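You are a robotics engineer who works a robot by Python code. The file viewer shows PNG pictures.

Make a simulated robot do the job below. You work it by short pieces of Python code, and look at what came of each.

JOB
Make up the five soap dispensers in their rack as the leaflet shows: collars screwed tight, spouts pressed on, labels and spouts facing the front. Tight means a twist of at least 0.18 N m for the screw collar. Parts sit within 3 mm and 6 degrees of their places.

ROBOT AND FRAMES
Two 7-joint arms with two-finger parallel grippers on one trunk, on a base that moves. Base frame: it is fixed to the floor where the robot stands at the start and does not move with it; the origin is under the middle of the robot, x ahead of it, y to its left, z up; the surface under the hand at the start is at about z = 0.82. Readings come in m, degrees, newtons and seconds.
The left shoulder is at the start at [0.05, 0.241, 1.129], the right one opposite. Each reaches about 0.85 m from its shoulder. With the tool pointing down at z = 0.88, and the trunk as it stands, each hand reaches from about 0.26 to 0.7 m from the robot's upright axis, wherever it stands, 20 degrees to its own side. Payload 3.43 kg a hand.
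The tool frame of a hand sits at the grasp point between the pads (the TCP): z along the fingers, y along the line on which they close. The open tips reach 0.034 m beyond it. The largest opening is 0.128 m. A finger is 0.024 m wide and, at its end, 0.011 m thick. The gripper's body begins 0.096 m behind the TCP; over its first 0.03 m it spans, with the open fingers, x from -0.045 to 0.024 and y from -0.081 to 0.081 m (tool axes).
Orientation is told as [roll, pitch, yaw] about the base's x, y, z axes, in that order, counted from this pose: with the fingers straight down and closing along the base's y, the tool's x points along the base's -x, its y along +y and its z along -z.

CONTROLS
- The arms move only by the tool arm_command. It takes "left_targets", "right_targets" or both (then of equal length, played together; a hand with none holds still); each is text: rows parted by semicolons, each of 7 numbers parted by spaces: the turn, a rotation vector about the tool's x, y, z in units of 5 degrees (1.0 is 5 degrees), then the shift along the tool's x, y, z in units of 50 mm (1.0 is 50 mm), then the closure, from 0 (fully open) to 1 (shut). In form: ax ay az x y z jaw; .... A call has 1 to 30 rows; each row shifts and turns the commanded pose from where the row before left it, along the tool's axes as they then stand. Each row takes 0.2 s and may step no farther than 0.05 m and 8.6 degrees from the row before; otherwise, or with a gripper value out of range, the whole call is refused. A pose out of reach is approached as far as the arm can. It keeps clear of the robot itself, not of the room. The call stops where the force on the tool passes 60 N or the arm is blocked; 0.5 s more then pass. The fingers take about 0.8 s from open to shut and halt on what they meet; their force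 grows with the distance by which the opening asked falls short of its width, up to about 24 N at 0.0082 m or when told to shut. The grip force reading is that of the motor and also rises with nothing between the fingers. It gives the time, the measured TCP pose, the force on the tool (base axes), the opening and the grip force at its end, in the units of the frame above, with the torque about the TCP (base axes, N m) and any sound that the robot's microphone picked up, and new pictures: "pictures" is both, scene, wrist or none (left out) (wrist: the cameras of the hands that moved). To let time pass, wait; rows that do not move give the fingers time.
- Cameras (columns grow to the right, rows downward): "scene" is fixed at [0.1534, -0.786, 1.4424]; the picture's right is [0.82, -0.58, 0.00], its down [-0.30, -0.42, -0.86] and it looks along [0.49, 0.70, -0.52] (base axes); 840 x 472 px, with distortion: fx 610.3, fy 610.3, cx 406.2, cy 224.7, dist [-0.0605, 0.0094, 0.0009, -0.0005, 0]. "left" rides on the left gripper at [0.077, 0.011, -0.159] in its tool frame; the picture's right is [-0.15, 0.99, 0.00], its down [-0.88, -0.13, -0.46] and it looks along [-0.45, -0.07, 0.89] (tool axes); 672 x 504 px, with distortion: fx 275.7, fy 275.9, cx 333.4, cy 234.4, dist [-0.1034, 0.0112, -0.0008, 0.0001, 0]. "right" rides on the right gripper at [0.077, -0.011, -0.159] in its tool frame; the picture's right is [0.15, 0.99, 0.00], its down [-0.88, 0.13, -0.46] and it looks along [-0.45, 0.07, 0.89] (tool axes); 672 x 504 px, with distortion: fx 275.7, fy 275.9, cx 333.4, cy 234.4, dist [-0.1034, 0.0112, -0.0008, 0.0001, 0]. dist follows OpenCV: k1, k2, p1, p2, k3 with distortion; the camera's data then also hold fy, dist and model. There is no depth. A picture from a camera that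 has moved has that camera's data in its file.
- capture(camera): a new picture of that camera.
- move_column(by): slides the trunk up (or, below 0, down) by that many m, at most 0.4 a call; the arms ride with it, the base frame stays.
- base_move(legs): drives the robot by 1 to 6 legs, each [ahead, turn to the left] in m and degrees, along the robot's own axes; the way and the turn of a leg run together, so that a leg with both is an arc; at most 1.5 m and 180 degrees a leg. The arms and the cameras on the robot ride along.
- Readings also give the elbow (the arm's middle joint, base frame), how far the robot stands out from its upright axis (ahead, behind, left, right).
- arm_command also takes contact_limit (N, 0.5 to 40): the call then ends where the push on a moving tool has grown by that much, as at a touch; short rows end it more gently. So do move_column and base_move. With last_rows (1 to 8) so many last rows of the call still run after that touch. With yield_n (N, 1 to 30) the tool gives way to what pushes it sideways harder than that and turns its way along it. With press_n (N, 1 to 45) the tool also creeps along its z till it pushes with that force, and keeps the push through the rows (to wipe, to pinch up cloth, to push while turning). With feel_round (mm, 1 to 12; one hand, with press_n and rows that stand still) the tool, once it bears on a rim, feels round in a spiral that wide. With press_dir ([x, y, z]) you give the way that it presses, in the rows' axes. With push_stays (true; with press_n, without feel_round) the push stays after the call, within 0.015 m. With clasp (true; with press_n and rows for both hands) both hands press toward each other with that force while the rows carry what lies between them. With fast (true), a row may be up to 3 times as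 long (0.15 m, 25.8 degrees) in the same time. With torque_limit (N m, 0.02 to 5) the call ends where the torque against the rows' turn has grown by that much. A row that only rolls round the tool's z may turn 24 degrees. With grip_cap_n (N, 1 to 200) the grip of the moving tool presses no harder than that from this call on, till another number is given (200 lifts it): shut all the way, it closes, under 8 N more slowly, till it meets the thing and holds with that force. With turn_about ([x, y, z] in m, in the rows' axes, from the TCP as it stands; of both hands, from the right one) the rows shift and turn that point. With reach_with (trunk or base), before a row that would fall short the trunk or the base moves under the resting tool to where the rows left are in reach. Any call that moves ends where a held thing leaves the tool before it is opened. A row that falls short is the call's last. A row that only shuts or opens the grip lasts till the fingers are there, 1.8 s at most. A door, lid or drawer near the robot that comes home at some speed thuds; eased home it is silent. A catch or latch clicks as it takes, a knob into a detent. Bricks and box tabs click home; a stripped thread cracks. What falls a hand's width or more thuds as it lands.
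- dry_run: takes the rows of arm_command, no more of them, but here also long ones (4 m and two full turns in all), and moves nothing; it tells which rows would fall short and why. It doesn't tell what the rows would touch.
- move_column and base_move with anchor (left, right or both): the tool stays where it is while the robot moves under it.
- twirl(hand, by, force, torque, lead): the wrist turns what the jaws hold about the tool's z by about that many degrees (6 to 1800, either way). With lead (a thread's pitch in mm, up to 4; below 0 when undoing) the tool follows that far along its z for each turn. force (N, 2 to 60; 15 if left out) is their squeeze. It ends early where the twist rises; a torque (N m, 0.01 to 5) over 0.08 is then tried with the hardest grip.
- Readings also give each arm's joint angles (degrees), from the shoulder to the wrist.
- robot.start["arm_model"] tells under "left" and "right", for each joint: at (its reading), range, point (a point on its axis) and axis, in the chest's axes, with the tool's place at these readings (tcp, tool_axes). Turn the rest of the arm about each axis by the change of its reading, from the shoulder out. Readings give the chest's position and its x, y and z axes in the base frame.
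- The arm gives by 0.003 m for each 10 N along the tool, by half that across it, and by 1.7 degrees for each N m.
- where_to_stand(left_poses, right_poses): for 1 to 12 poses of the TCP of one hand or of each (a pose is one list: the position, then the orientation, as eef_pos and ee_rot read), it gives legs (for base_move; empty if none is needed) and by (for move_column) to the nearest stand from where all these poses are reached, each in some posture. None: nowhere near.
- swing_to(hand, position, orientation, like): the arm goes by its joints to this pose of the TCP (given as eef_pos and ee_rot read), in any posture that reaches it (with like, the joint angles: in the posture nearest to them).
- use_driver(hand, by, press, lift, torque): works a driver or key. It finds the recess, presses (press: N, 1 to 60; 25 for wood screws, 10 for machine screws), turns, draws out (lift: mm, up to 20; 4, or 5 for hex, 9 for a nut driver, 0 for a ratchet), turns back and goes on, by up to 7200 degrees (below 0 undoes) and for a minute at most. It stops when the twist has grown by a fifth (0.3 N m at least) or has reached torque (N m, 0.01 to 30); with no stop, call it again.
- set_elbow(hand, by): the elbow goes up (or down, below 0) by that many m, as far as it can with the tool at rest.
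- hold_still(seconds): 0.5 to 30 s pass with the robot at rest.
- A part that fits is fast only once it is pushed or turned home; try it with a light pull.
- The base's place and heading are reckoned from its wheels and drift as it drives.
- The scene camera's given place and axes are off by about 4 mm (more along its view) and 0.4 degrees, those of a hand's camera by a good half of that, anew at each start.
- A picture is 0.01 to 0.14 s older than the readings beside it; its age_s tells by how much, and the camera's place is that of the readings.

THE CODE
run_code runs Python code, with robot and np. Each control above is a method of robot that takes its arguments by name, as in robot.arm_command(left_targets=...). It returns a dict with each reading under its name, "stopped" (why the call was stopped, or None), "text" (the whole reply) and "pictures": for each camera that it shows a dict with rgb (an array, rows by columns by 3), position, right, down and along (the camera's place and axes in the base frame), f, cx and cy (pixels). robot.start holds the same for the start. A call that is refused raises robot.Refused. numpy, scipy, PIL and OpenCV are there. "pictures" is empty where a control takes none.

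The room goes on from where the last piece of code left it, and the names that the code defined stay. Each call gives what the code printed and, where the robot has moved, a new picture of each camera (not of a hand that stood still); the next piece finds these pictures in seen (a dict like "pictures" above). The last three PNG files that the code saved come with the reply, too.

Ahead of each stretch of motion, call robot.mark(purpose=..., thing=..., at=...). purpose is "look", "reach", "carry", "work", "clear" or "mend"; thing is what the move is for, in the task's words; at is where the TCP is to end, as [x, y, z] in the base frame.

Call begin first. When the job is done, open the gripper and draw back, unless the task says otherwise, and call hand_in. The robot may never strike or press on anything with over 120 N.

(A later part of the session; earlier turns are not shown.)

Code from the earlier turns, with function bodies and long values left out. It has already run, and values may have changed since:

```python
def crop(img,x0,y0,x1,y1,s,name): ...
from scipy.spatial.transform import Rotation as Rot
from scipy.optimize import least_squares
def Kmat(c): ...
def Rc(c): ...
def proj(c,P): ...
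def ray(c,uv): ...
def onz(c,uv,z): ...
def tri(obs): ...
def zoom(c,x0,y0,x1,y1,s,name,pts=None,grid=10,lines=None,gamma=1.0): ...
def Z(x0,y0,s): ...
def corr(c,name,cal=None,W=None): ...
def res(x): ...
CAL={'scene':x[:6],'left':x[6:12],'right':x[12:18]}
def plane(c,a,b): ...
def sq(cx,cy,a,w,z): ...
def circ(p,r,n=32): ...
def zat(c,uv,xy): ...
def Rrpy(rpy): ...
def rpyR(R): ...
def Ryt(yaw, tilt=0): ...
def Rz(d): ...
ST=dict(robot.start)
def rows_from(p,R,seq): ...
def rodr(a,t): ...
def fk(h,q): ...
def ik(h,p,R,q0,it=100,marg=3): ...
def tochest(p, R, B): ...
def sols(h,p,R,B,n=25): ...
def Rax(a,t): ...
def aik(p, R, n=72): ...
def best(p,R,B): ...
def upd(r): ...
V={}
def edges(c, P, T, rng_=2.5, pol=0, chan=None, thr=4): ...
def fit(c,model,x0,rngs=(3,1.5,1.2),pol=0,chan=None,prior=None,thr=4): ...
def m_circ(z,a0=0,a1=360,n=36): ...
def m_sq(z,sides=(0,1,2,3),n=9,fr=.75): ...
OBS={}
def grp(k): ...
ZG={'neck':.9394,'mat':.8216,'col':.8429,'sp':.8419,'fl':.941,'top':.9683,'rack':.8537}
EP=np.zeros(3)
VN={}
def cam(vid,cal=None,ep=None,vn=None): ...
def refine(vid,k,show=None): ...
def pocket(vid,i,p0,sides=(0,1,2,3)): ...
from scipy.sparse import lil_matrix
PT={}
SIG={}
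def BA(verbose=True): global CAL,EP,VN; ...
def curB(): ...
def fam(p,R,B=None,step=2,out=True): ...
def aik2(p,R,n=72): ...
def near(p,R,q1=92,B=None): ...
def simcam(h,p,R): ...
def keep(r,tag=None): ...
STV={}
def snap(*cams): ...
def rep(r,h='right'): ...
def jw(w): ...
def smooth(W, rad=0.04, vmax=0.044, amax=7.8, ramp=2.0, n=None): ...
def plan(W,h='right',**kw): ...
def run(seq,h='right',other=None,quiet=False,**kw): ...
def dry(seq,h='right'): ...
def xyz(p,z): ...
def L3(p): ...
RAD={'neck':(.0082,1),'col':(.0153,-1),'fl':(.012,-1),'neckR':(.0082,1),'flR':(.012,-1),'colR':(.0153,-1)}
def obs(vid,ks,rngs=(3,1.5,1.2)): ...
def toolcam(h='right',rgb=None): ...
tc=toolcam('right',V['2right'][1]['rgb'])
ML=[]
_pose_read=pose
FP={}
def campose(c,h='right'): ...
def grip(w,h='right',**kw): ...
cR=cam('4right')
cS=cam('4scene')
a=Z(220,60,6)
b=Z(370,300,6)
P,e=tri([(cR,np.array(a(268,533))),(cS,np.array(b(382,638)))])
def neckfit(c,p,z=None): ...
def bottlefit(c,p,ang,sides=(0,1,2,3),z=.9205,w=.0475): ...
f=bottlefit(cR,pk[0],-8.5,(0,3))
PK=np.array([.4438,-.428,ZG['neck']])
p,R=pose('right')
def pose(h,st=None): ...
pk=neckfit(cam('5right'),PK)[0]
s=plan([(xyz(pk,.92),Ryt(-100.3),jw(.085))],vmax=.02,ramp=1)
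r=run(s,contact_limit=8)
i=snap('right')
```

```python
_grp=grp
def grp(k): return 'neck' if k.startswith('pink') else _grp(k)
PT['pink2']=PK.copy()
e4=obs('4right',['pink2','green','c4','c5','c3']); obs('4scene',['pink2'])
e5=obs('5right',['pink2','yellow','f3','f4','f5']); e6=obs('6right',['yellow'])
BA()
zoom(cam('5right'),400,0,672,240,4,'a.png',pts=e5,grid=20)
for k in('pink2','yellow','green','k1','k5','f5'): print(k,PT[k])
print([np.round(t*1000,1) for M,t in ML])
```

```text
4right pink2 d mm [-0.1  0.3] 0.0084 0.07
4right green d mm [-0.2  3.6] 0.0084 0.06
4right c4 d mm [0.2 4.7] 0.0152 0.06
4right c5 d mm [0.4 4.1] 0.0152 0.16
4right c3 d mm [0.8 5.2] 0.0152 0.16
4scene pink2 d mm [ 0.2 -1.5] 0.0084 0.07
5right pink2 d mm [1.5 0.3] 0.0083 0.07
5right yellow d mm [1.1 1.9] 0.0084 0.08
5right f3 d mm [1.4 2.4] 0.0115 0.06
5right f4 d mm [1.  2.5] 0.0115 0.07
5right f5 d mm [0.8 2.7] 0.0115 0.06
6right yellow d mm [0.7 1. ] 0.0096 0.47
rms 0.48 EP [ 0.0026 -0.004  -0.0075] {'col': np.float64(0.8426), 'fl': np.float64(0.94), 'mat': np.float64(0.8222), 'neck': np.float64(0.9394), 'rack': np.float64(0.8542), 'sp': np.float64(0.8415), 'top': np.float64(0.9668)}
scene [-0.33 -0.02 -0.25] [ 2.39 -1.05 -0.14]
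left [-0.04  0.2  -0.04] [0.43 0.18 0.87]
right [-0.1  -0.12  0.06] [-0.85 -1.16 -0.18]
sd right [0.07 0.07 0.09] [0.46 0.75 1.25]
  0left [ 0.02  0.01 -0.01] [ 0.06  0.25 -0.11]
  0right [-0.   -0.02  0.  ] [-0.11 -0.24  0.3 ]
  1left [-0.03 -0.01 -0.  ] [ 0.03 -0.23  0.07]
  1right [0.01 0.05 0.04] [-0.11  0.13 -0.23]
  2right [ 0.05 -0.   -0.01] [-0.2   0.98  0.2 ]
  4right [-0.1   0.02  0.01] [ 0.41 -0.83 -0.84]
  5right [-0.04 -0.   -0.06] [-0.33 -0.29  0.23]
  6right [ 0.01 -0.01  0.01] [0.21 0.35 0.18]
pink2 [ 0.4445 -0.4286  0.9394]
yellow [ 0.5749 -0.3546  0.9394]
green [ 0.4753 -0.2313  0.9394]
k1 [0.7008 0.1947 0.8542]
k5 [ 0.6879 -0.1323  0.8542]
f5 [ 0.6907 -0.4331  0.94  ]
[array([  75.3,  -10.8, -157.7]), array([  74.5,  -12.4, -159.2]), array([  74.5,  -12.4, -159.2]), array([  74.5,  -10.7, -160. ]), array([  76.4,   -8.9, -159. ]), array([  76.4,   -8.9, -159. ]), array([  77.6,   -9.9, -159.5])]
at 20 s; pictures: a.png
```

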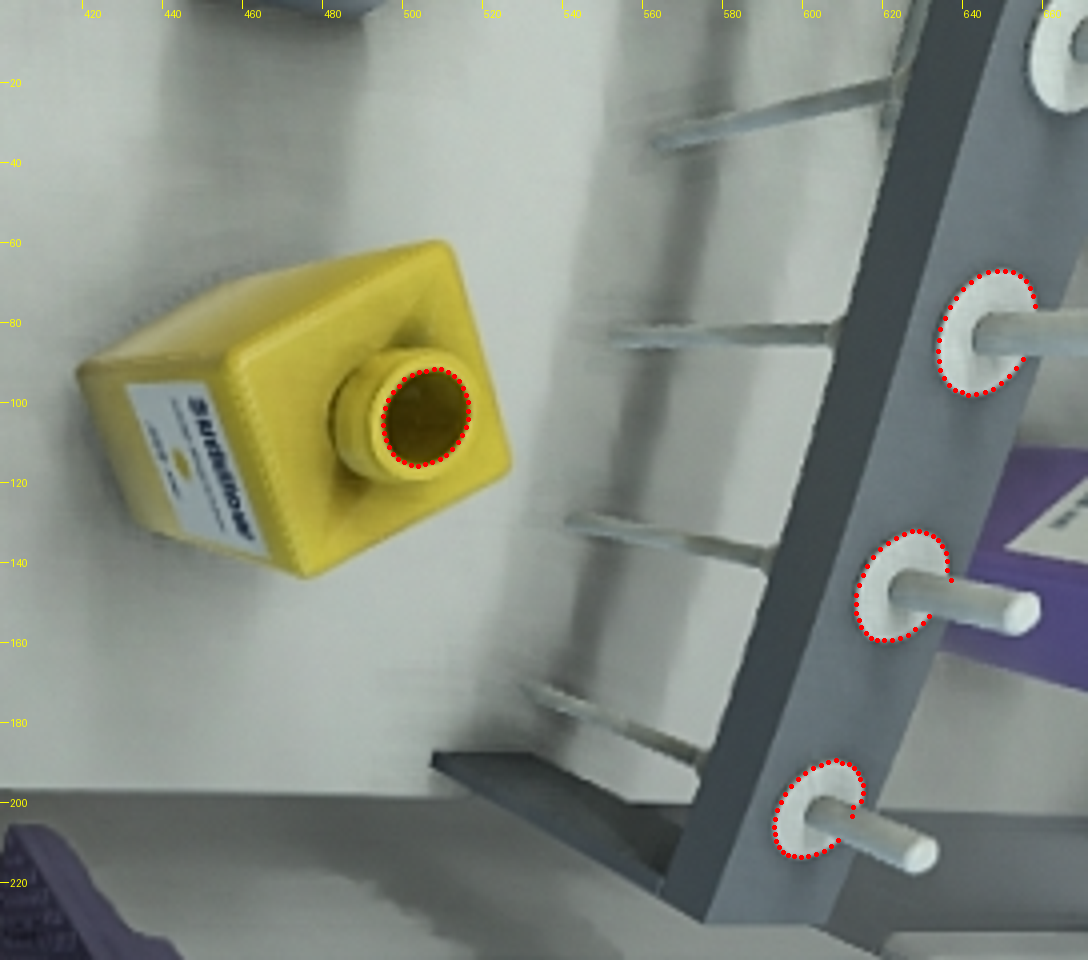

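```python
def tcam(x,rgb=None):
    c=dict(tc); Q=Rot.from_rotvec(x[:3]).as_matrix(); c['position']=tc['position']+x[3:6]
    for k in('right','down','along'): c[k]=Q@tc[k]
    c['rgb']=rgb; return c
def fing(w,x):
    hw,po,tz=.012+x[6],w/2+x[7],.034+x[8]; P=[];T=[]
    for s in(-1,1):
        for t in np.linspace(-.7,.7,7): P.append([t*hw,s*po,tz]); T.append([1,0,0])
        for z in np.linspace(.029,-.035,12): P.append([-hw,s*po,z]); T.append([0,0,1])
        for t in (.0015,.0025,.0035): P.append([hw,s*(po+t),tz]); T.append([0,1,0])
    return np.array(P,float),np.array(T,float)
FV=[('2right',.1281),('5right',.0998),('4right',.0702),('0right',.1281),('1right',.1281)]
x=np.zeros(9)
for it in range(3):
    D=[edges(tcam(x,V[v][1]['rgb']),*fing(w,x),1.5,thr=12) for v,w in FV]
    def f(x): return np.concatenate([((proj(tcam(x),fing(w,x)[0])-d[0])*d[1]).sum(1)[d[2]]/.3 for (v,w),d in zip(FV,D)]+[x/np.array([np.radians(.08)]*3+[.002]*3+[.0003,.0005,.0005])])
    s=least_squares(f,x,loss='cauchy',x_scale=1e-3); x=s.x
print(np.degrees(x[:3]),x[3:]*1000,np.median(np.abs(s.fun))*.3)
TC=tcam(x); print(TC['position'])
def tool_from(c):
    R=Rc(c).T@Rc(TC); return c['position']-R@TC['position'],R
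def tv(vid):
    c=dict(TC); c['rgb']=V[vid][1]['rgb']; return c
for v,i in [('2right',2),('4right',4),('5right',5),('6right',6)]:
    p,R=tool_from(cam(v)); print(v,p,rpyR(R),STV[i]['right_eef_pos'],STV[i]['right_ee_rot'])
# held bottle in tool frame
c=tv('6right'); x,m,e=fit(c,m_circ(-.0194),[0,0,.0083],prior=[.003,.003,.0005]); print('neck in tool',x*1000,m)
L=[proj(c,sq(x[0],x[1],0,.049,z)[[0,1,2,3,0]]) for z in(-.001,.100)]
zoom(c,270,140,400,280,8,'a.png',lines=L,pts=e)
```

```text
[-0.0455 -0.0222 -0.025 ] [ 0.8498  0.0438 -2.2008 -0.3131  0.6046  0.0632] 0.12163813375037538
[ 0.0779 -0.0123 -0.1602]
2right [ 0.4889 -0.3767  1.0185] [-0.2716  0.141  -8.7703] [0.4873, -0.3757, 1.0199] [-0.1, 0.0, -8.7]
4right [ 0.4942 -0.385   0.9487] [-4.0969 -0.6702 -8.3864] [0.4917, -0.3835, 0.9503] [-3.9, -0.8, -8.2]
5right [ 0.4459 -0.4286  0.9878] [   0.2591    0.7692 -100.554 ] [0.4442, -0.4276, 0.9892] [0.3, 0.7, -100.4]
6right [ 0.4454 -0.4282  0.9177] [  -0.0286    0.3948 -100.2015] [0.4437, -0.4292, 0.9187] [0.0, 0.3, -100.2]
neck in tool [-0.1476  0.1259  8.5165] 0.06419325490409429
at 20 s; pictures: a.png
```

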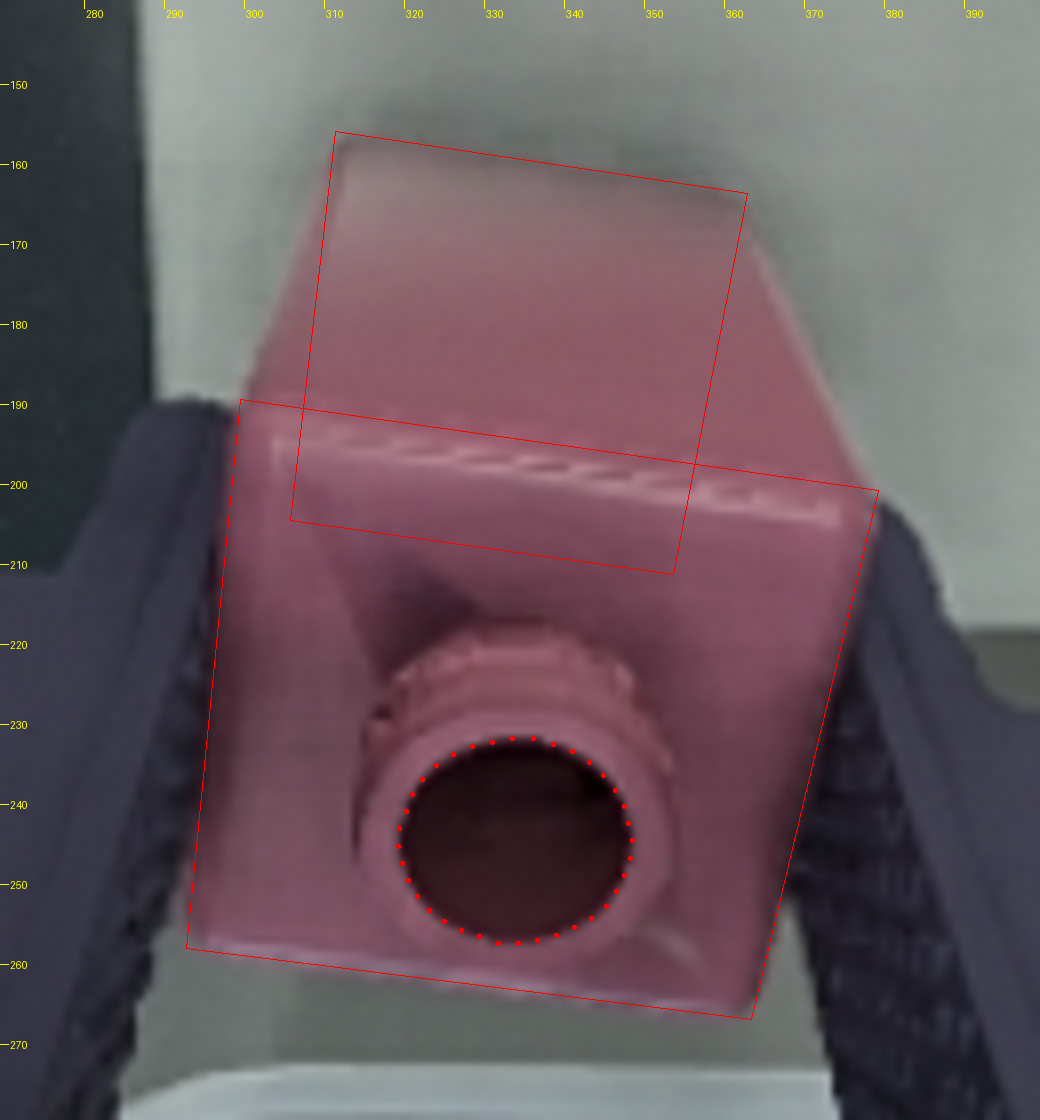

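```python
def pose(h,st=None):
    if st is not None or h=='left': return _pose_read(h,st)
    if FP.get('t3')!=ST['clock']:
        c=robot.capture(camera='right')['pictures']['right']; p,R=_pose_read(h); pc,Rcam=tool_from(corr(c,'right'))
        FP.update(t3=ST['clock'],p=pc,R=Rot.from_matrix([R,Rcam]).mean().as_matrix(),Rcam=Rcam)
    return FP['p'].copy(),FP['R'].copy()
def held_bottle(vid):
    c=cam(vid); p,R=tool_from(c); nk=neckfit(c,HB0)[0]
    top=R.T@(nk-p); return top,R.T@np.array([0,0,-1.])
RA=np.degrees(np.arctan2(-(PT['k1']-PT['k5'])[0],(PT['k1']-PT['k5'])[1])); print(RA)
HB0=PK; top,ax=held_bottle('6right'); print(top,ax)
def Rfor(ax,yaw,tilt=0):
    # tool orientation near Ryt(yaw,tilt) that makes tool-frame direction ax point straight down
    R=Ryt(yaw,tilt); a=R@ax; v=np.cross(a,[0,0,-1.]); return Rot.from_rotvec(v).as_matrix()@R
ax[1]=0
Rp=Rfor(ax,RA-180); bot=top+.12*ax
hov=xyz(PT['k1'],ZG['rack']+.010)-Rp@bot; print(hov,rpyR(Rp))
p,R=pose('right')
s=plan([(xyz(p,1.075),R),([.60,-.08,1.075],Ryt(-150)),(xyz(hov,1.03),Rp),(hov,Rp)],rad=[.05,.1,.04])
print(len(s),dry(s)); print([np.round(q[0],3).tolist() for q in s])
```

```text
-2.257264238648215
[ 0.0011 -0.0001 -0.0217] [-0.0069  0.0005  1.    ]
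[0.6998 0.1947 0.9625] [  0.       0.3948 177.7427]
22 every row is in reach
[[0.445, -0.429, 0.935], [0.445, -0.429, 0.973], [0.445, -0.429, 1.016], [0.448, -0.421, 1.057], [0.463, -0.387, 1.075], [0.481, -0.348, 1.075], [0.498, -0.309, 1.075], [0.515, -0.27, 1.075], [0.533, -0.231, 1.075], [0.55, -0.192, 1.075], [0.567, -0.153, 1.075], [0.584, -0.114, 1.073], [0.6, -0.075, 1.071], [0.616, -0.035, 1.067], [0.631, 0.005, 1.061], [0.645, 0.044, 1.055], [0.66, 0.084, 1.048], [0.674, 0.124, 1.042], [0.688, 0.163, 1.035], [0.699, 0.193, 1.009], [0.7, 0.195, 0.975], [0.7, 0.195, 0.962]]
at 20 s; pictures: scene
```

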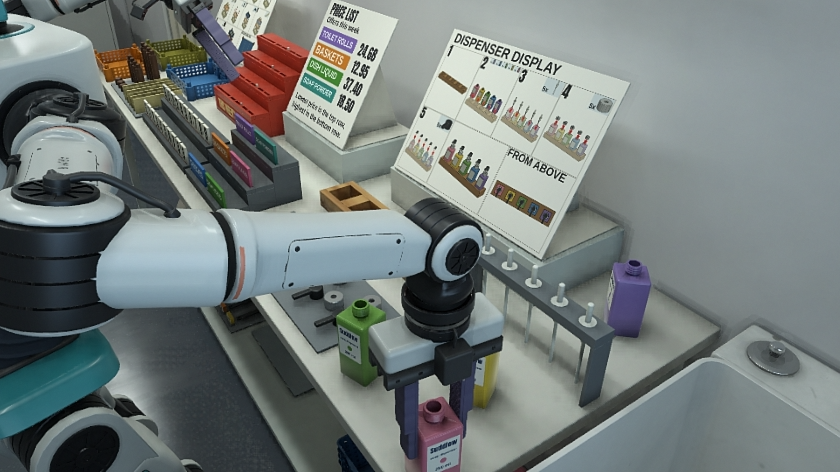

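```python
s=plan([(xyz(p,1.08),R),([.60,-.08,1.08],Ryt(-150)),(xyz(hov,1.03),Rp),(hov,Rp)],rad=[.05,.1,.04],vmax=.038,ramp=2.5)
robot.mark(purpose='carry',thing='pink bottle to the leftmost pocket of the rack',at=L3(hov-[0,0,.038]))
r=run(s); i=snap('right','left'); print(i,pose('right')[0],rpyR(FP['Rcam']))
c=cam('%dright'%i); pp,RR=tool_from(c)
L=[proj(c,sq(*PT['k%d'%k][:2],np.radians(RA),.0517,ZG['rack'])[[0,1,2,3,0]]) for k in(1,2,3)]
L.append(proj(c,sq(*(pp+RR@bot)[:2],np.radians(RA),.049,(pp+RR@bot)[2])[[0,1,2,3,0]]))
zoom(c,280,110,540,290,5,'a.png',lines=L)
```

```text
t 25.9 stop: None pos [0.6969, 0.1939, 0.9608] [0.2, 0.5, 177.9] F [-0.2, -0.4, -0.5] T [-0.01, 0.01, -0.02] w 0.0493 23.7 q [90.1, 8.1, -88.9, 51.1, -91.2, 90.9, 59.3] cz 1.1901
   >> right joints allow a turn about the tool's z of: [110.0, -230.0]
   >> stops so far: 1, the hardest at 62 N
7 [0.6993 0.1956 0.959 ] [  0.1296   0.6752 177.7563]
at 26 s; pictures: scene, right, a.png
```

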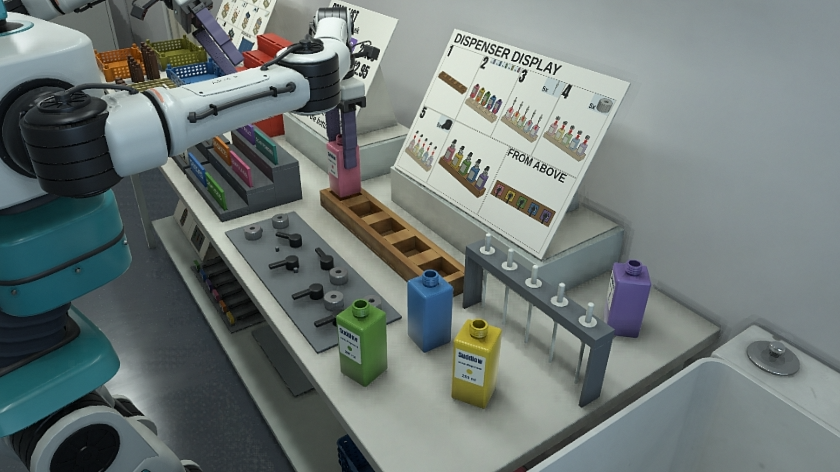

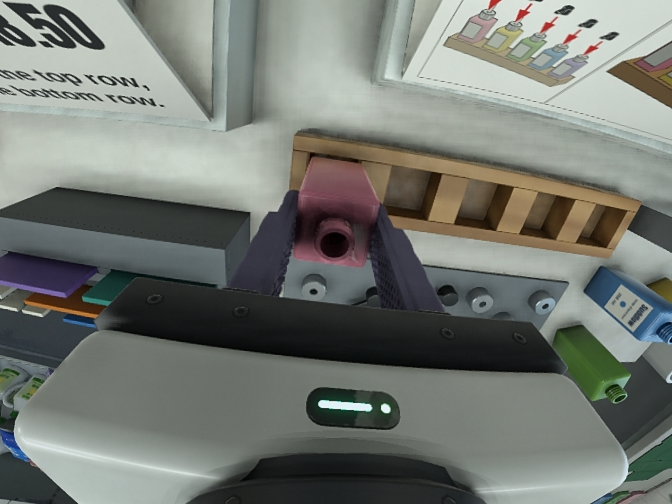

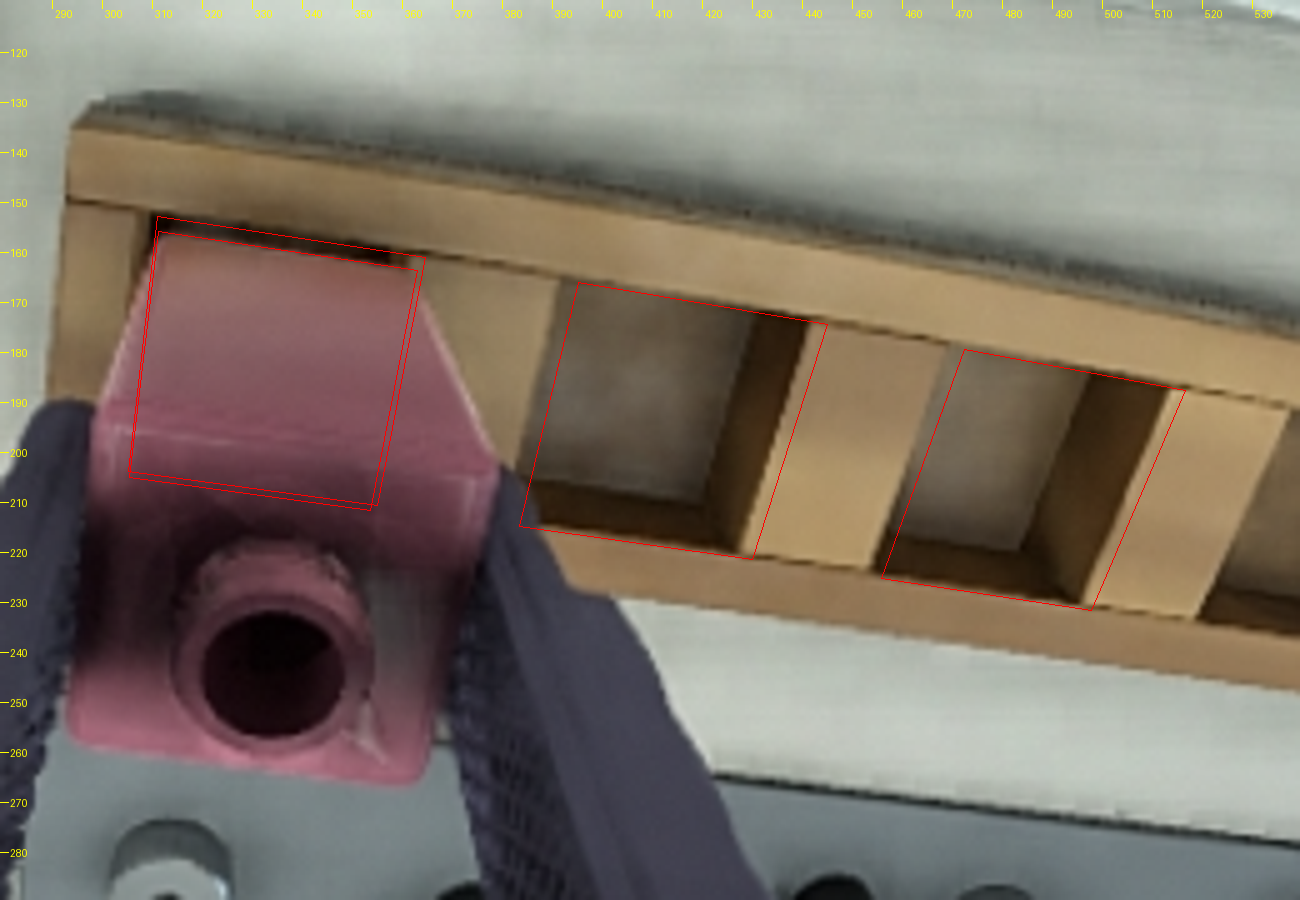

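```python
import inspect
def BA(verbose=True,last=3):
    global CAL,EP,VN,RA
    vids=sorted({v for v,k in OBS},key=lambda v:(int(''.join(ch for ch in v if ch.isdigit())),v)); hv=[v for v in vids if V[v][0]!='scene']
    nm=sorted({k for v,k in OBS}); gl=sorted({grp(k) for k in nm})
    x0=np.concatenate([CAL['scene'],CAL['left'],CAL['right'],EP]+[VN.get(v,np.zeros(6)) for v in hv]+[[ZG[g] for g in gl]]+[PT[k][:2] for k in nm])
    o1=21;o2=o1+6*len(hv);o3=o2+len(gl)
    gi=np.array([gl.index(grp(k)) for k in nm])
    per={v:([nm.index(k) for vv,k in OBS if vv==v],np.array([OBS[vv,k] for vv,k in OBS if vv==v]),np.array([SIG.get((vv,k),.4 if grp(k) in('mat','top','sp') else .15) for vv,k in OBS if vv==v])) for v in vids}
    def un(x): return {'scene':x[:6],'left':x[6:12],'right':x[12:18]},x[18:21],{v:x[o1+6*i:o1+6*i+6] for i,v in enumerate(hv)},np.c_[x[o3:].reshape(-1,2),x[o2:o3][gi]]
    pr=np.concatenate([[np.radians(.3)]*3,[.003,.003,.005]]+[[np.radians(.2)]*3+[.002]*3]*2+[[.01,.01,.02]]+[[np.radians(.15)]*3+[.0012]*3]*len(hv))
    def res(x):
        cal,ep,vn,P=un(x)
        return np.concatenate([((proj(cam(v,cal,ep,vn),P[per[v][0]])-per[v][1])/per[v][2][:,None]).ravel() for v in vids]+[x[:o2]/pr])
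    n=len(res(x0)); Sp=lil_matrix((n,len(x0)),dtype=int); r0=0
    for v in vids:
        o={'scene':0,'left':6,'right':12}[V[v][0]]
        for k in per[v][0]:
            cols=list(range(o,o+6))+[18,19,20,o2+gi[k],o3+2*k,o3+2*k+1]+(list(range(o1+6*hv.index(v),o1+6*hv.index(v)+6)) if v in hv else [])
            Sp[r0,cols]=1; Sp[r0+1,cols]=1; r0+=2
    for k in range(o2): Sp[r0+k,k]=1
    from scipy.optimize._numdiff import approx_derivative, group_columns
    Sp=Sp.tocsr(); gc=group_columns(Sp); x=x0.copy()
    for it in range(6):
        f=res(x); J=approx_derivative(res,x,sparsity=(Sp,gc),abs_step=1e-7,f0=f).toarray()
        w=1/np.sqrt(1+(f/2.5)**2); w[-o2:]=1
        x=x-np.linalg.lstsq(J*w[:,None],f*w,rcond=None)[0]
    CAL,EP,VN,P=un(x); f=res(x)
    for g,z in zip(gl,x[o2:o3]): ZG[g]=z
    for k,p in zip(nm,P): PT[k]=p
    if verbose:
        print('rms',np.sqrt(np.mean(f[:-o2]**2)).round(2),{g:float(round(ZG[g],4)) for g in gl},'cal',np.degrees(CAL['right'][:3]).round(2),(CAL['right'][3:]*1000).round(2))
        for v in hv[-last:]: print(' ',v,np.degrees(VN[v][:3]).round(2),(VN[v][3:]*1000).round(2))
        for v in vids:
            e=proj(cam(v),P[per[v][0]])-per[v][1]
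            for i,ee in zip(per[v][0],e):
                if np.abs(ee).max()>.8: print('  out',v,nm[i],ee.round(1))
del OBS['6right','yellow']; VN.pop('6right')
VN['7right']=np.array([0,0,0,0,-.003,0.])
e=obs('7right',['k2','k3','k4','k5','c2','c3','c5','green','blue'])
BA(last=9)
for k in range(1,6): print(PT['k%d'%k])
def kpos(k):
    P=np.array([PT['k%d'%j] for j in range(1,6)]); A=np.c_[np.ones(5),np.arange(1,6)]; w=np.array([.4,1,1,1,1])[:,None]; co=np.linalg.lstsq(A*w,P*w,rcond=None)[0]
    return co[0]+k*co[1],np.degrees(np.arctan2(co[1][0],-co[1][1]))
c=cam('7right'); pp,RR=tool_from(c); k1,RA=kpos(1); print(RA,'bottom',pp+RR@bot,'pocket',k1,rpyR(RR))
L=[proj(c,sq(*kpos(k)[0][:2],np.radians(RA),.0517,ZG['rack'])[[0,1,2,3,0]]) for k in(1,2,3)]
L.append(proj(c,sq(*(pp+RR@bot)[:2],np.radians(RA),.049,(pp+RR@bot)[2])[[0,1,2,3,0]]))
zoom(c,280,120,450,230,8,'a.png',lines=L)
```

```text
7right k2 d mm [1.1 0.7] (np.float64(-2.4), np.float64(0.052)) 0.08
7right k3 d mm [1.  0.6] (np.float64(-2.2), np.float64(0.0519)) 0.09
7right k4 d mm [1.  0.7] (np.float64(-2.4), np.float64(0.0517)) 0.06
7right k5 d mm [0.8 0.7] (np.float64(-2.0), np.float64(0.0516)) 0.05
7right c2 d mm [2.8 0.3] 0.0152 0.17
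7right c3 d mm [2.  1.3] 0.0151 0.18
7right c5 d mm [1.7 1.5] 0.015 0.17
7right green d mm [1.7 1.4] 0.0078 0.08
7right blue d mm [-1.5  1.7] 0.0061 0.34
rms 0.97 {'col': 0.8413, 'fl': 0.9392, 'mat': 0.821, 'neck': 0.9386, 'rack': 0.8531, 'sp': 0.8403, 'top': 0.966} cal [-0.02 -0.1   0.15] [-0.11 -1.26 -0.2 ]
  0left [-0.04  0.04 -0.06] [ 0.31  0.66 -0.31]
  0right [ 0.06 -0.02  0.04] [-0.64 -0.57  0.32]
  1left [-0.03 -0.01  0.01] [-0.13  0.04  0.17]
  1right [0.04 0.15 0.06] [ 0.23  0.46 -0.02]
  2right [0.05 0.01 0.02] [-0.25  0.78  0.04]
  4right [-0.09  0.09  0.04] [ 0.77 -1.11 -1.2 ]
  5right [-0.12 -0.01 -0.1 ] [-0.55  0.82  0.08]
  7right [0.11 0.07 0.03] [-0.09 -0.93  0.73]
  out 7right blue [ 1.4 -1.4]
[0.7008 0.1968 0.8531]
[0.6976 0.1147 0.8531]
[0.6945 0.0329 0.8531]
[ 0.6914 -0.0492  0.8531]
[ 0.6883 -0.131   0.8531]
-2.166668855440825 bottom [0.7002 0.1943 0.8616] pocket [0.7007 0.1967 0.8531] [ -0.0235   0.5093 177.8539]
at 26 s; pictures: a.png
```

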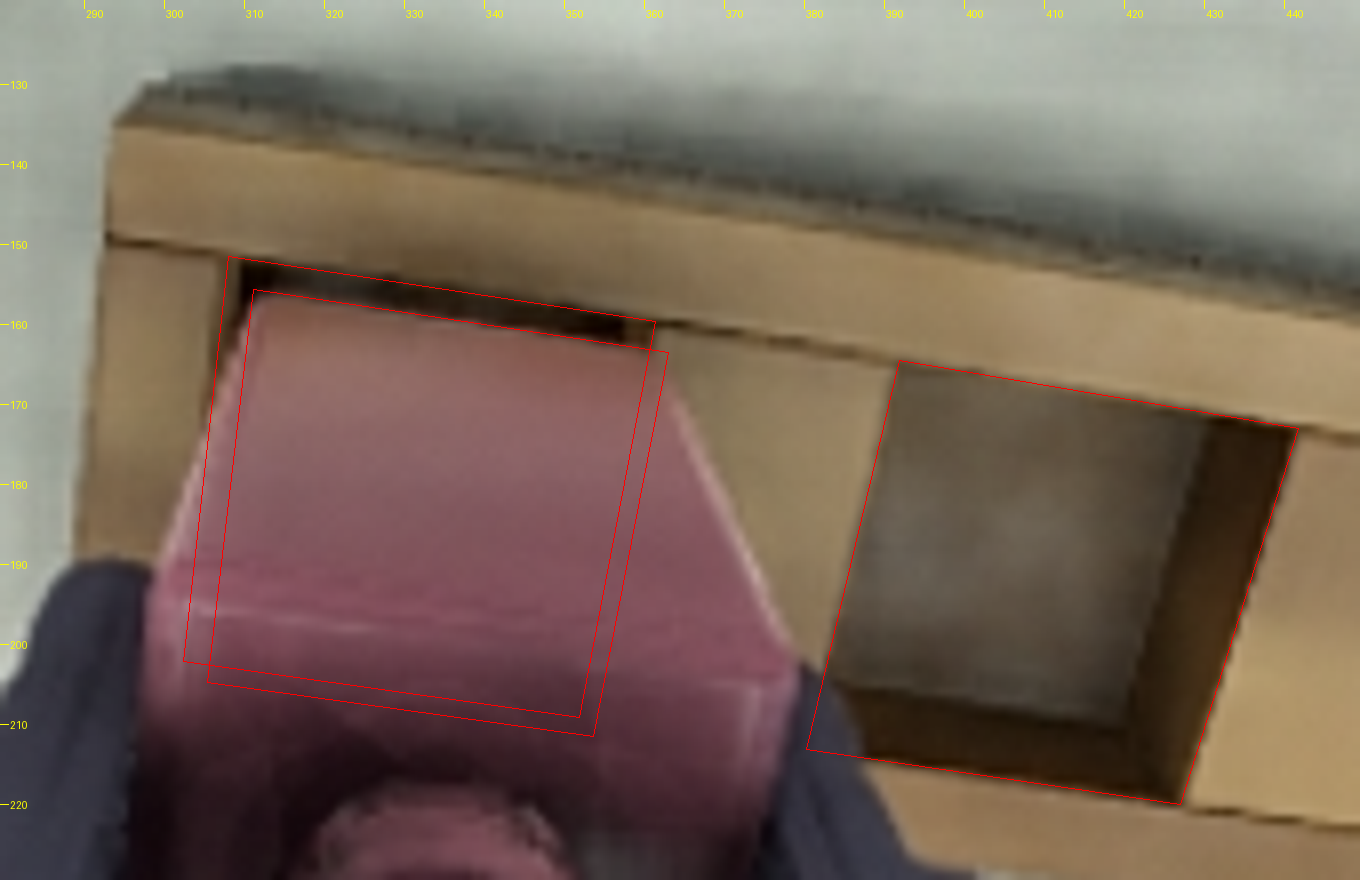

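```python
del OBS['7right','blue']
def setpose(vid):
    pose('right'); p,R=tool_from(cam(vid)); FP.update(p=p,R=R); return p,R
cn=sq(*kpos(2)[0][:2],np.radians(RA),.0517,0)[2]; print('floor',zat(c,Z(280,120,8)(1125,724),cn))
ZF=zat(c,Z(280,120,8)(1125,724),cn)[0]
def insert_bottle(k,top,ax,Rp,w_open=.066):
    bot=top+.12*ax; K=kpos(k)[0]; p,R=pose('right'); zb=(p+R@bot)[2]
    zs=[max(zb-.002,ZG['rack']+.004)]+list(np.linspace(ZG['rack']+.001,ZF+.004,7))+list(ZF+np.array([.002,.0005,-.001,-.0025]))
    seq=[(xyz(K,z)-Rp@bot,Rp,1.) for z in zs]
    r=run(seq,contact_limit=8); p,R=pose('right'); print('bottom now',p+R@bot,'floor',ZF); return r
setpose('7right'); Rp=Rfor(ax,RA-180)
robot.mark(purpose='carry',thing='pink bottle into the leftmost pocket',at=L3(xyz(k1,ZF)-Rp@bot))
r=insert_bottle(1,top,ax,Rp)
```

```text
floor (np.float64(0.8251231310032158), np.float64(0.000644399748485596))
t 28.5 stop: None pos [0.6986, 0.1975, 0.9251] [0.1, 0.4, 178.0] F [0.6, -0.8, 5.2] T [0.04, 0.09, 0.0] w 0.0493 23.6 q [86.8, 7.4, -90.0, 49.5, -92.5, 87.5, 58.6] cz 1.1912
   >> right joints allow a turn about the tool's z of: [110.0, -230.0]
   >> stops so far: 1, the hardest at 62 N
bottom now [0.7005 0.1968 0.8252] floor 0.8251231310032158
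at 29 s; pictures: scene, right
```

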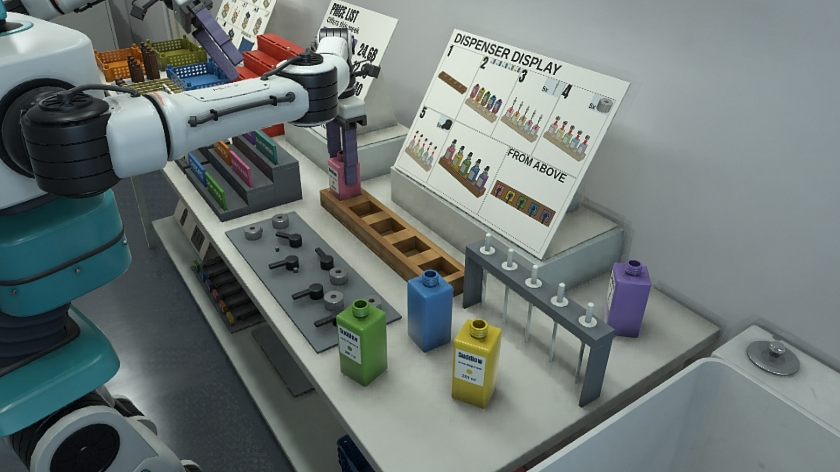

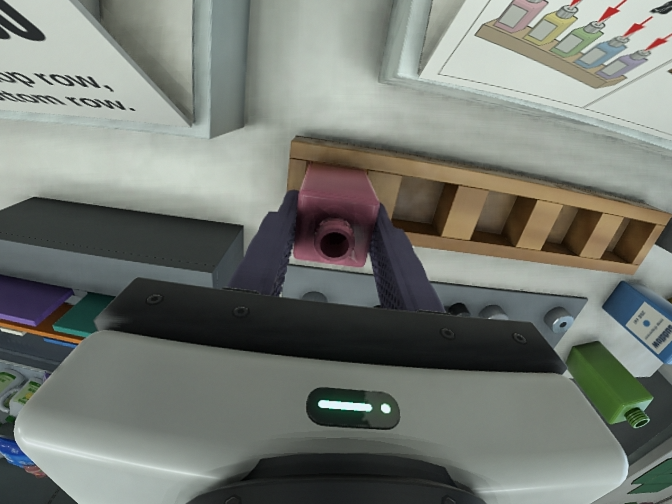

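```python
def release(w):
    p,R=pose('right'); j=jw(w); return [(p,R,j)]*2
def leave_to(W,w_open,mark_clear,mark_next,zup,**kw):
    p,R=pose('right')
    robot.mark(purpose='clear',thing=mark_clear,at=L3(xyz(p,zup)))
    grip(w_open)
    robot.mark(**mark_next)
    p,R=pose('right')
    s=plan([(xyz(p,zup),R,jw(w_open))]+W,**kw); d=dry(s); print(len(s),d)
    if d.startswith('every'): return run(s)
Y=PT['yellow']
r=leave_to([([.62,-.15,1.02],Ryt(-162),jw(.09)),(xyz(Y,1.02),Ryt(-152.4),jw(.09)),(xyz(Y,.988),None,None)],.07,'pink bottle',dict(purpose='reach',thing='yellow bottle',at=L3(xyz(Y,.92))),1.03,rad=[.03,.1,.025],vmax=.042)
i=snap('right'); vid='%dright'%i; print(vid,neckfit(cam(vid),Y),Y,pose('right')[0])
```

```text
t 29.8 stop: None pos [0.6985, 0.1976, 0.9251] [0.1, 0.4, 178.0] F [0.0, 0.1, 0.3] T [0.0, -0.01, 0.0] w 0.0703 0.1 q [86.9, 7.4, -90.1, 49.8, -92.5, 87.5, 58.8] cz 1.1911
   >> right joints allow a turn about the tool's z of: [110.0, -230.0]
   >> stops so far: 1, the hardest at 62 N
18 every row is in reach
t 33.8 stop: None pos [0.5731, -0.3538, 0.9877] [0.2, 0.0, -152.4] F [0.1, -0.1, 0.2] T [0.0, -0.01, -0.03] w 0.0889 0.0 q [87.0, 95.5, -81.4, 94.6, -89.5, 95.6, -14.3] cz 1.1911
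   >> right joints allow a turn about the tool's z of: [180.0, -150.0]
   >> stops so far: 1, the hardest at 62 N
8right (array([ 0.5744, -0.3547,  0.9386]), np.float64(0.008349332693102304), np.float64(0.0629826305215279)) [ 0.5755 -0.354   0.9386] [ 0.5733 -0.3536  0.9875]
at 34 s; pictures: scene, right
```

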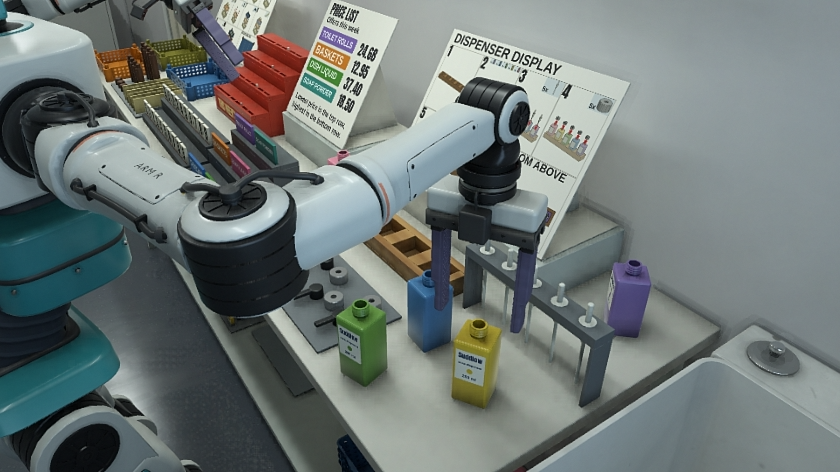

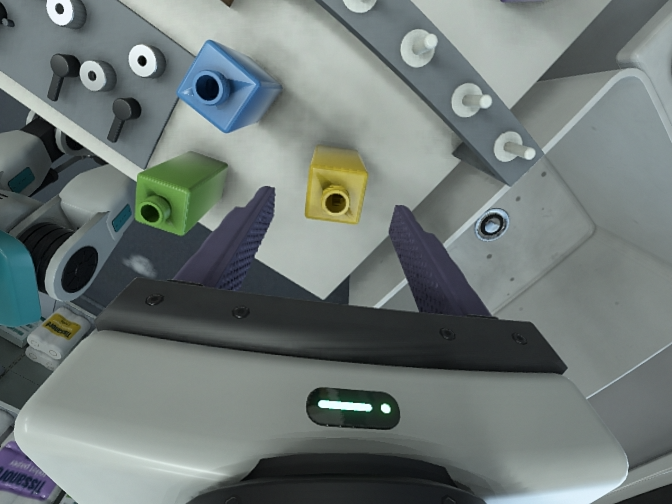

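```python
RAD['fl']=(.0115,-1); RAD['flR']=(.0115,-1)
e=obs('8right',['yellow','green','blue','f3','f4','f5','c3','c4','c5']); BA(last=1)
def pick_bottle(name,vid,yaw,tilt=0,z=.92):
    global HB0
    p,R=setpose(vid); nk=neckfit(cam(vid),PT[name])[0]; HB0=nk
    f=bottlefit(cam(vid),nk,(yaw+45)%90-45); print('fit',f[:4])
    s=plan([(xyz(nk,z),Ryt(yaw,tilt),jw(.08))],vmax=.02,ramp=1)
    robot.mark(purpose='reach',thing=name+' bottle',at=L3(xyz(nk,z)))
    r=run(s,contact_limit=8)
    if r['stopped']: return None
    r=grip(0); i=snap('right'); top,ax=held_bottle('%dright'%i); print('held',top,ax); ax[1]=0
    return (top,ax) if .046<r['right_grip_width']<.052 else None
def carry_bottle(name,k,top,ax,Rp,mid,zup=1.08,rad=(.05,.1,.04)):
    bot=top+.12*ax; K=kpos(k)[0]; hov=xyz(K,ZG['rack']+.010)-Rp@bot; p,R=pose('right')
    s=plan([(xyz(p,zup),R)]+mid+[(xyz(hov,min(zup,1.02)),Rp),(hov,Rp)],rad=list(rad),vmax=.038,ramp=2.5); d=dry(s); print(len(s),d)
    if not d.startswith('every'): return None
    robot.mark(purpose='carry',thing='%s bottle to pocket %d of the rack'%(name,k),at=L3(hov-[0,0,.038]))
    r=run(s); return '%dright'%snap('right')
H=pick_bottle('yellow','8right',-152.4)
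if H:
    top,ax=H; Rp=Rfor(ax,RA-180)
    vid=carry_bottle('yellow',2,top,ax,Rp,[([.63,-.13,1.08],Ryt(-168))])
    print(vid)
```

```text
8right yellow d mm [-1.1 -0.7] 0.0083 0.06
8right green d mm [-1.3 -0.3] 0.0083 0.07
8right blue d mm [-0.9 -0.4] 0.0084 0.06
8right f3 d mm [-0.2 -0.7] 0.0115 0.06
8right f4 d mm [-0.5 -0.9] 0.0115 0.07
8right f5 d mm [-0.7 -0.9] 0.0116 0.07
8right c3 d mm [-0.2  0.7] 0.0153 0.1
8right c4 d mm [-0.6  0.2] 0.0152 0.07
8right c5 d mm [-0.5  0.2] 0.0151 0.07
rms 0.57 {'col': 0.8413, 'fl': 0.9392, 'mat': 0.821, 'neck': 0.9386, 'rack': 0.8531, 'sp': 0.8403, 'top': 0.9661} cal [-0.01 -0.11  0.13] [-0.23 -1.54 -0.19]
  8right [-0.06  0.09  0.06] [ 0.67  0.56 -0.66]
fit (array([ 0.5754, -0.354 ]), np.float64(27.982577759955515), np.float64(0.049641851615158654), np.float64(0.11499636126179177))
t 37.4 stop: None pos [0.5751, -0.3543, 0.9215] [0.0, 0.0, -152.7] F [-0.1, -0.5, 0.2] T [-0.01, 0.0, 0.01] w 0.0802 0.2 q [80.3, 95.1, -87.1, 93.7, -89.6, 83.1, -14.3] cz 1.1911
   >> right joints allow a turn about the tool's z of: [180.0, -150.0]
   >> stops so far: 1, the hardest at 62 N
t 38.5 stop: None pos [0.575, -0.3544, 0.9215] [0.0, 0.0, -152.7] F [-0.3, -0.6, -0.6] T [-0.05, 0.03, -0.02] w 0.0491 23.7 q [80.2, 95.1, -87.1, 93.8, -89.6, 83.2, -14.2] cz 1.1911
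   >> right joints allow a turn about the tool's z of: [180.0, -150.0]
   >> stops so far: 1, the hardest at 62 N
held [-0.0006  0.     -0.0186] [-0.0001  0.0024  1.    ]
20 every row is in reach
t 43.0 stop: None pos [0.6959, 0.1118, 0.9662] [0.3, -0.1, 178.0] F [-0.1, -0.7, -0.4] T [0.02, -0.04, -0.03] w 0.0491 24.0 q [88.6, 23.3, -84.2, 66.9, -93.4, 94.5, 59.6] cz 1.1861
   >> right joints allow a turn about the tool's z of: [110.0, -230.0]
   >> stops so far: 1, the hardest at 62 N
10right
at 43 s; pictures: scene, right
```

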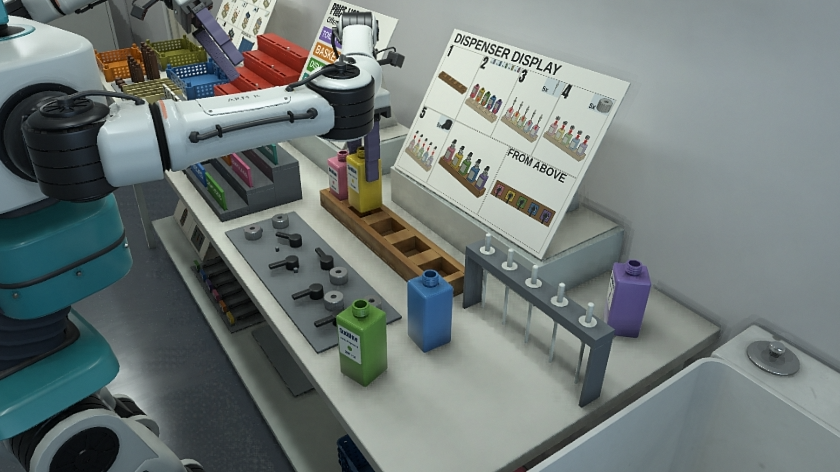

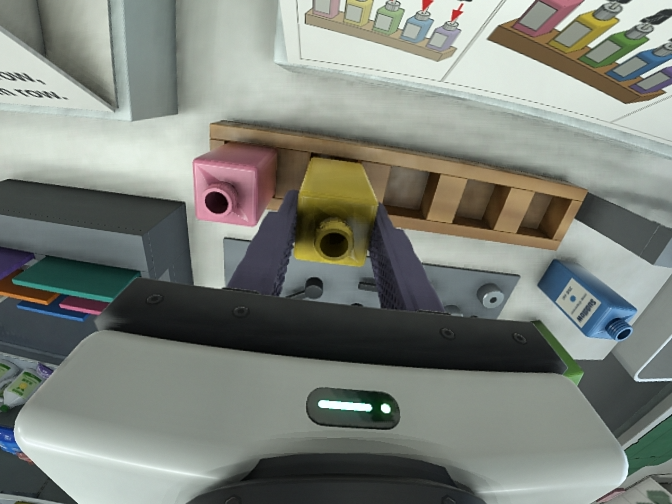

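```python
ZG['neckR']=ZF+.12; PT['n1']=xyz(kpos(1)[0],ZG['neckR'])
def register(vid,ks,guess=None):
    if guess is not None: VN[vid]=VN[guess].copy()
    e=obs(vid,ks,rngs=(4,2,1.2)); BA(last=1); return e
def show_hover(vid,k,top,ax,e=None,box=(190,110,560,290),s=4):
    global RA
    c=cam(vid); pp,RR=tool_from(c); K,RA=kpos(k); b=pp+RR@(top+.12*ax); print('RA',RA,'bottom',b,'pocket',K,'corr mm',((K-b)*1000).round(1),rpyR(RR))
    L=[proj(c,sq(*kpos(j)[0][:2],np.radians(RA),.0517,ZG['rack'])[[0,1,2,3,0]]) for j in range(k,6)]
    L.append(proj(c,sq(*b[:2],np.radians(RA),.049,b[2])[[0,1,2,3,0]]))
    zoom(c,*box,s,'a.png',lines=L,pts=e,grid=20)
e=register('10right',['k3','k4','k5','n1','blue','c5'],'7right')
show_hover('10right',2,top,ax,e)
```

```text
10right k3 d mm [-0.3 -1.5] (np.float64(-2.5), np.float64(0.0525)) 0.09
10right k4 d mm [-0.3 -1.5] (np.float64(-2.4), np.float64(0.0521)) 0.08
10right k5 d mm [-0.1 -1.5] (np.float64(-2.2), np.float64(0.0518)) 0.07
10right n1 d mm [-0.9 -1.7] 0.0083 0.06
10right blue d mm [ 0.2 -1.6] 0.0081 0.05
10right c5 d mm [ 0.1 -1.6] 0.0151 0.16
rms 0.56 {'col': 0.8413, 'fl': 0.9392, 'mat': 0.8211, 'neck': 0.9387, 'neckR': 0.945, 'rack': 0.8532, 'sp': 0.8403, 'top': 0.9661} cal [-0.   -0.1   0.12] [-0.27 -1.51 -0.23]
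  10right [ 0.02  0.03 -0.07] [-0.03  0.32  0.37]
RA -2.2255505529614372 bottom [0.6972 0.1124 0.863 ] pocket [0.6976 0.1146 0.8532] corr mm [ 0.4  2.1 -9.8] [  0.0854   0.0277 177.9853]
at 43 s; pictures: a.png
```

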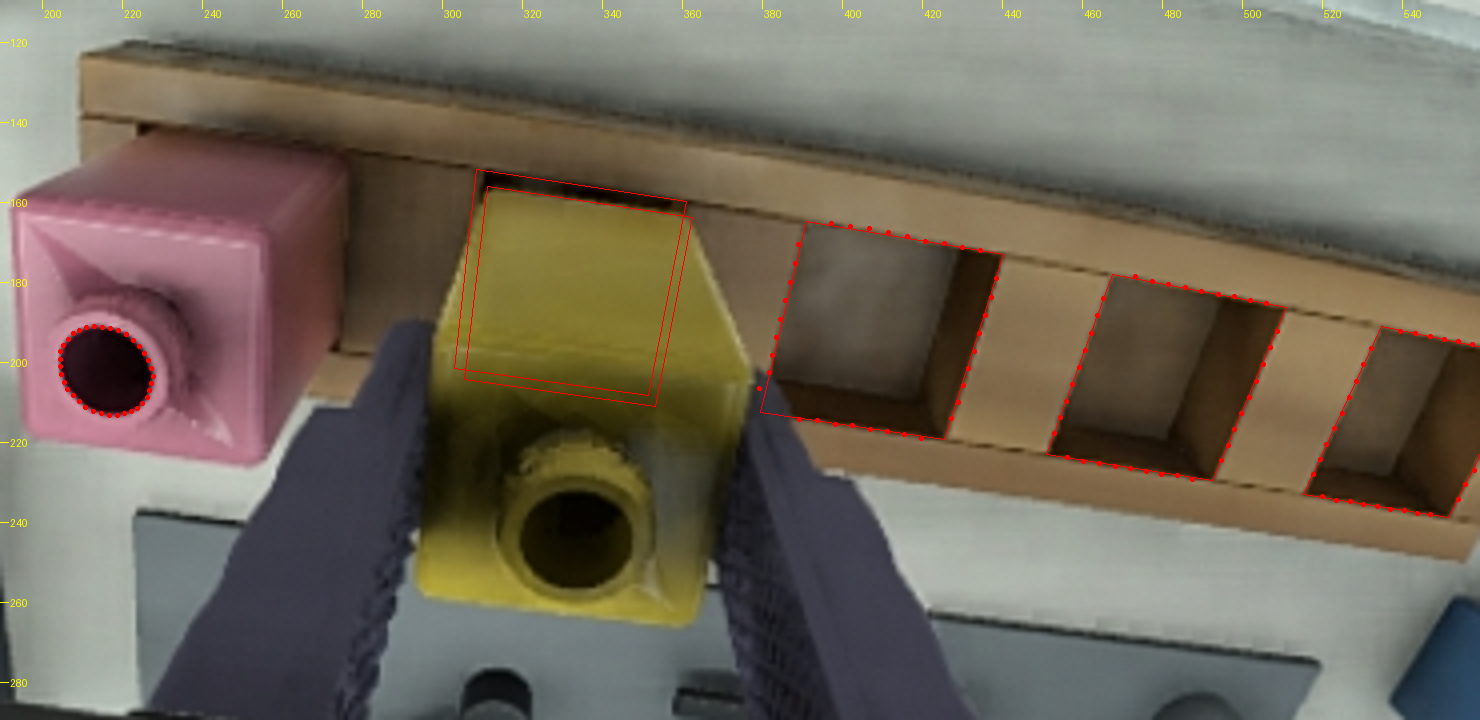

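```python
def seat(name,k,vid,top,ax,Rp):
    setpose(vid)
    robot.mark(purpose='carry',thing='%s bottle into pocket %d'%(name,k),at=L3(xyz(kpos(k)[0],ZF)-Rp@(top+.12*ax)))
    r=insert_bottle(k,top,ax,Rp); p,R=pose('right')
    return (p+R@(top+.12*ax))[2]<ZF+.003
ok=seat('yellow',2,'10right',top,ax,Rfor(ax,RA-180)); print(ok)
if ok:
    G=PT['green']
    r=leave_to([(xyz(G,1.02),Ryt(-164.4),jw(.09)),(xyz(G,.988),None,None)],.064,'yellow bottle',dict(purpose='reach',thing='green bottle',at=L3(xyz(G,.92))),1.025,rad=[.03,.025],vmax=.042)
    vid='%dright'%snap('right'); print(vid,neckfit(cam(vid),G),G,pose('right')[0])
```

```text
t 45.8 stop: None pos [0.6974, 0.1155, 0.9272] [0.1, 0.0, 177.6] F [-0.5, 0.3, 5.0] T [0.02, 0.1, 0.02] w 0.0491 23.6 q [85.1, 22.9, -85.5, 66.2, -95.2, 90.7, 59.8] cz 1.1862
   >> right joints allow a turn about the tool's z of: [110.0, -230.0]
   >> stops so far: 1, the hardest at 62 N
bottom now [0.6976 0.1147 0.8251] floor 0.8251231310032158
True
t 47.0 stop: None pos [0.6974, 0.1155, 0.9272] [0.2, -0.1, 177.5] F [-0.5, 0.0, -0.3] T [-0.01, -0.03, 0.02] w 0.0642 0.1 q [85.1, 22.9, -85.5, 66.3, -95.2, 90.8, 59.9] cz 1.1861
   >> right joints allow a turn about the tool's z of: [110.0, -230.0]
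   >> stops so far: 1, the hardest at 62 N
15 every row is in reach
t 50.5 stop: None pos [0.4745, -0.2326, 0.9857] [0.0, 0.2, -164.2] F [-0.4, -0.2, -0.7] T [-0.04, -0.01, 0.0] w 0.089 0.0 q [85.9, 103.9, -78.1, 129.4, -84.3, 95.3, 24.4] cz 1.1829
   >> right joints allow a turn about the tool's z of: [140.0, -190.0]
   >> stops so far: 1, the hardest at 62 N
11right (array([ 0.4765, -0.2307,  0.9387]), np.float64(0.008327543723664134), np.float64(0.07549791773346394)) [ 0.4752 -0.2308  0.9387] [ 0.4767 -0.231   0.984 ]
at 50 s; pictures: scene, right
```

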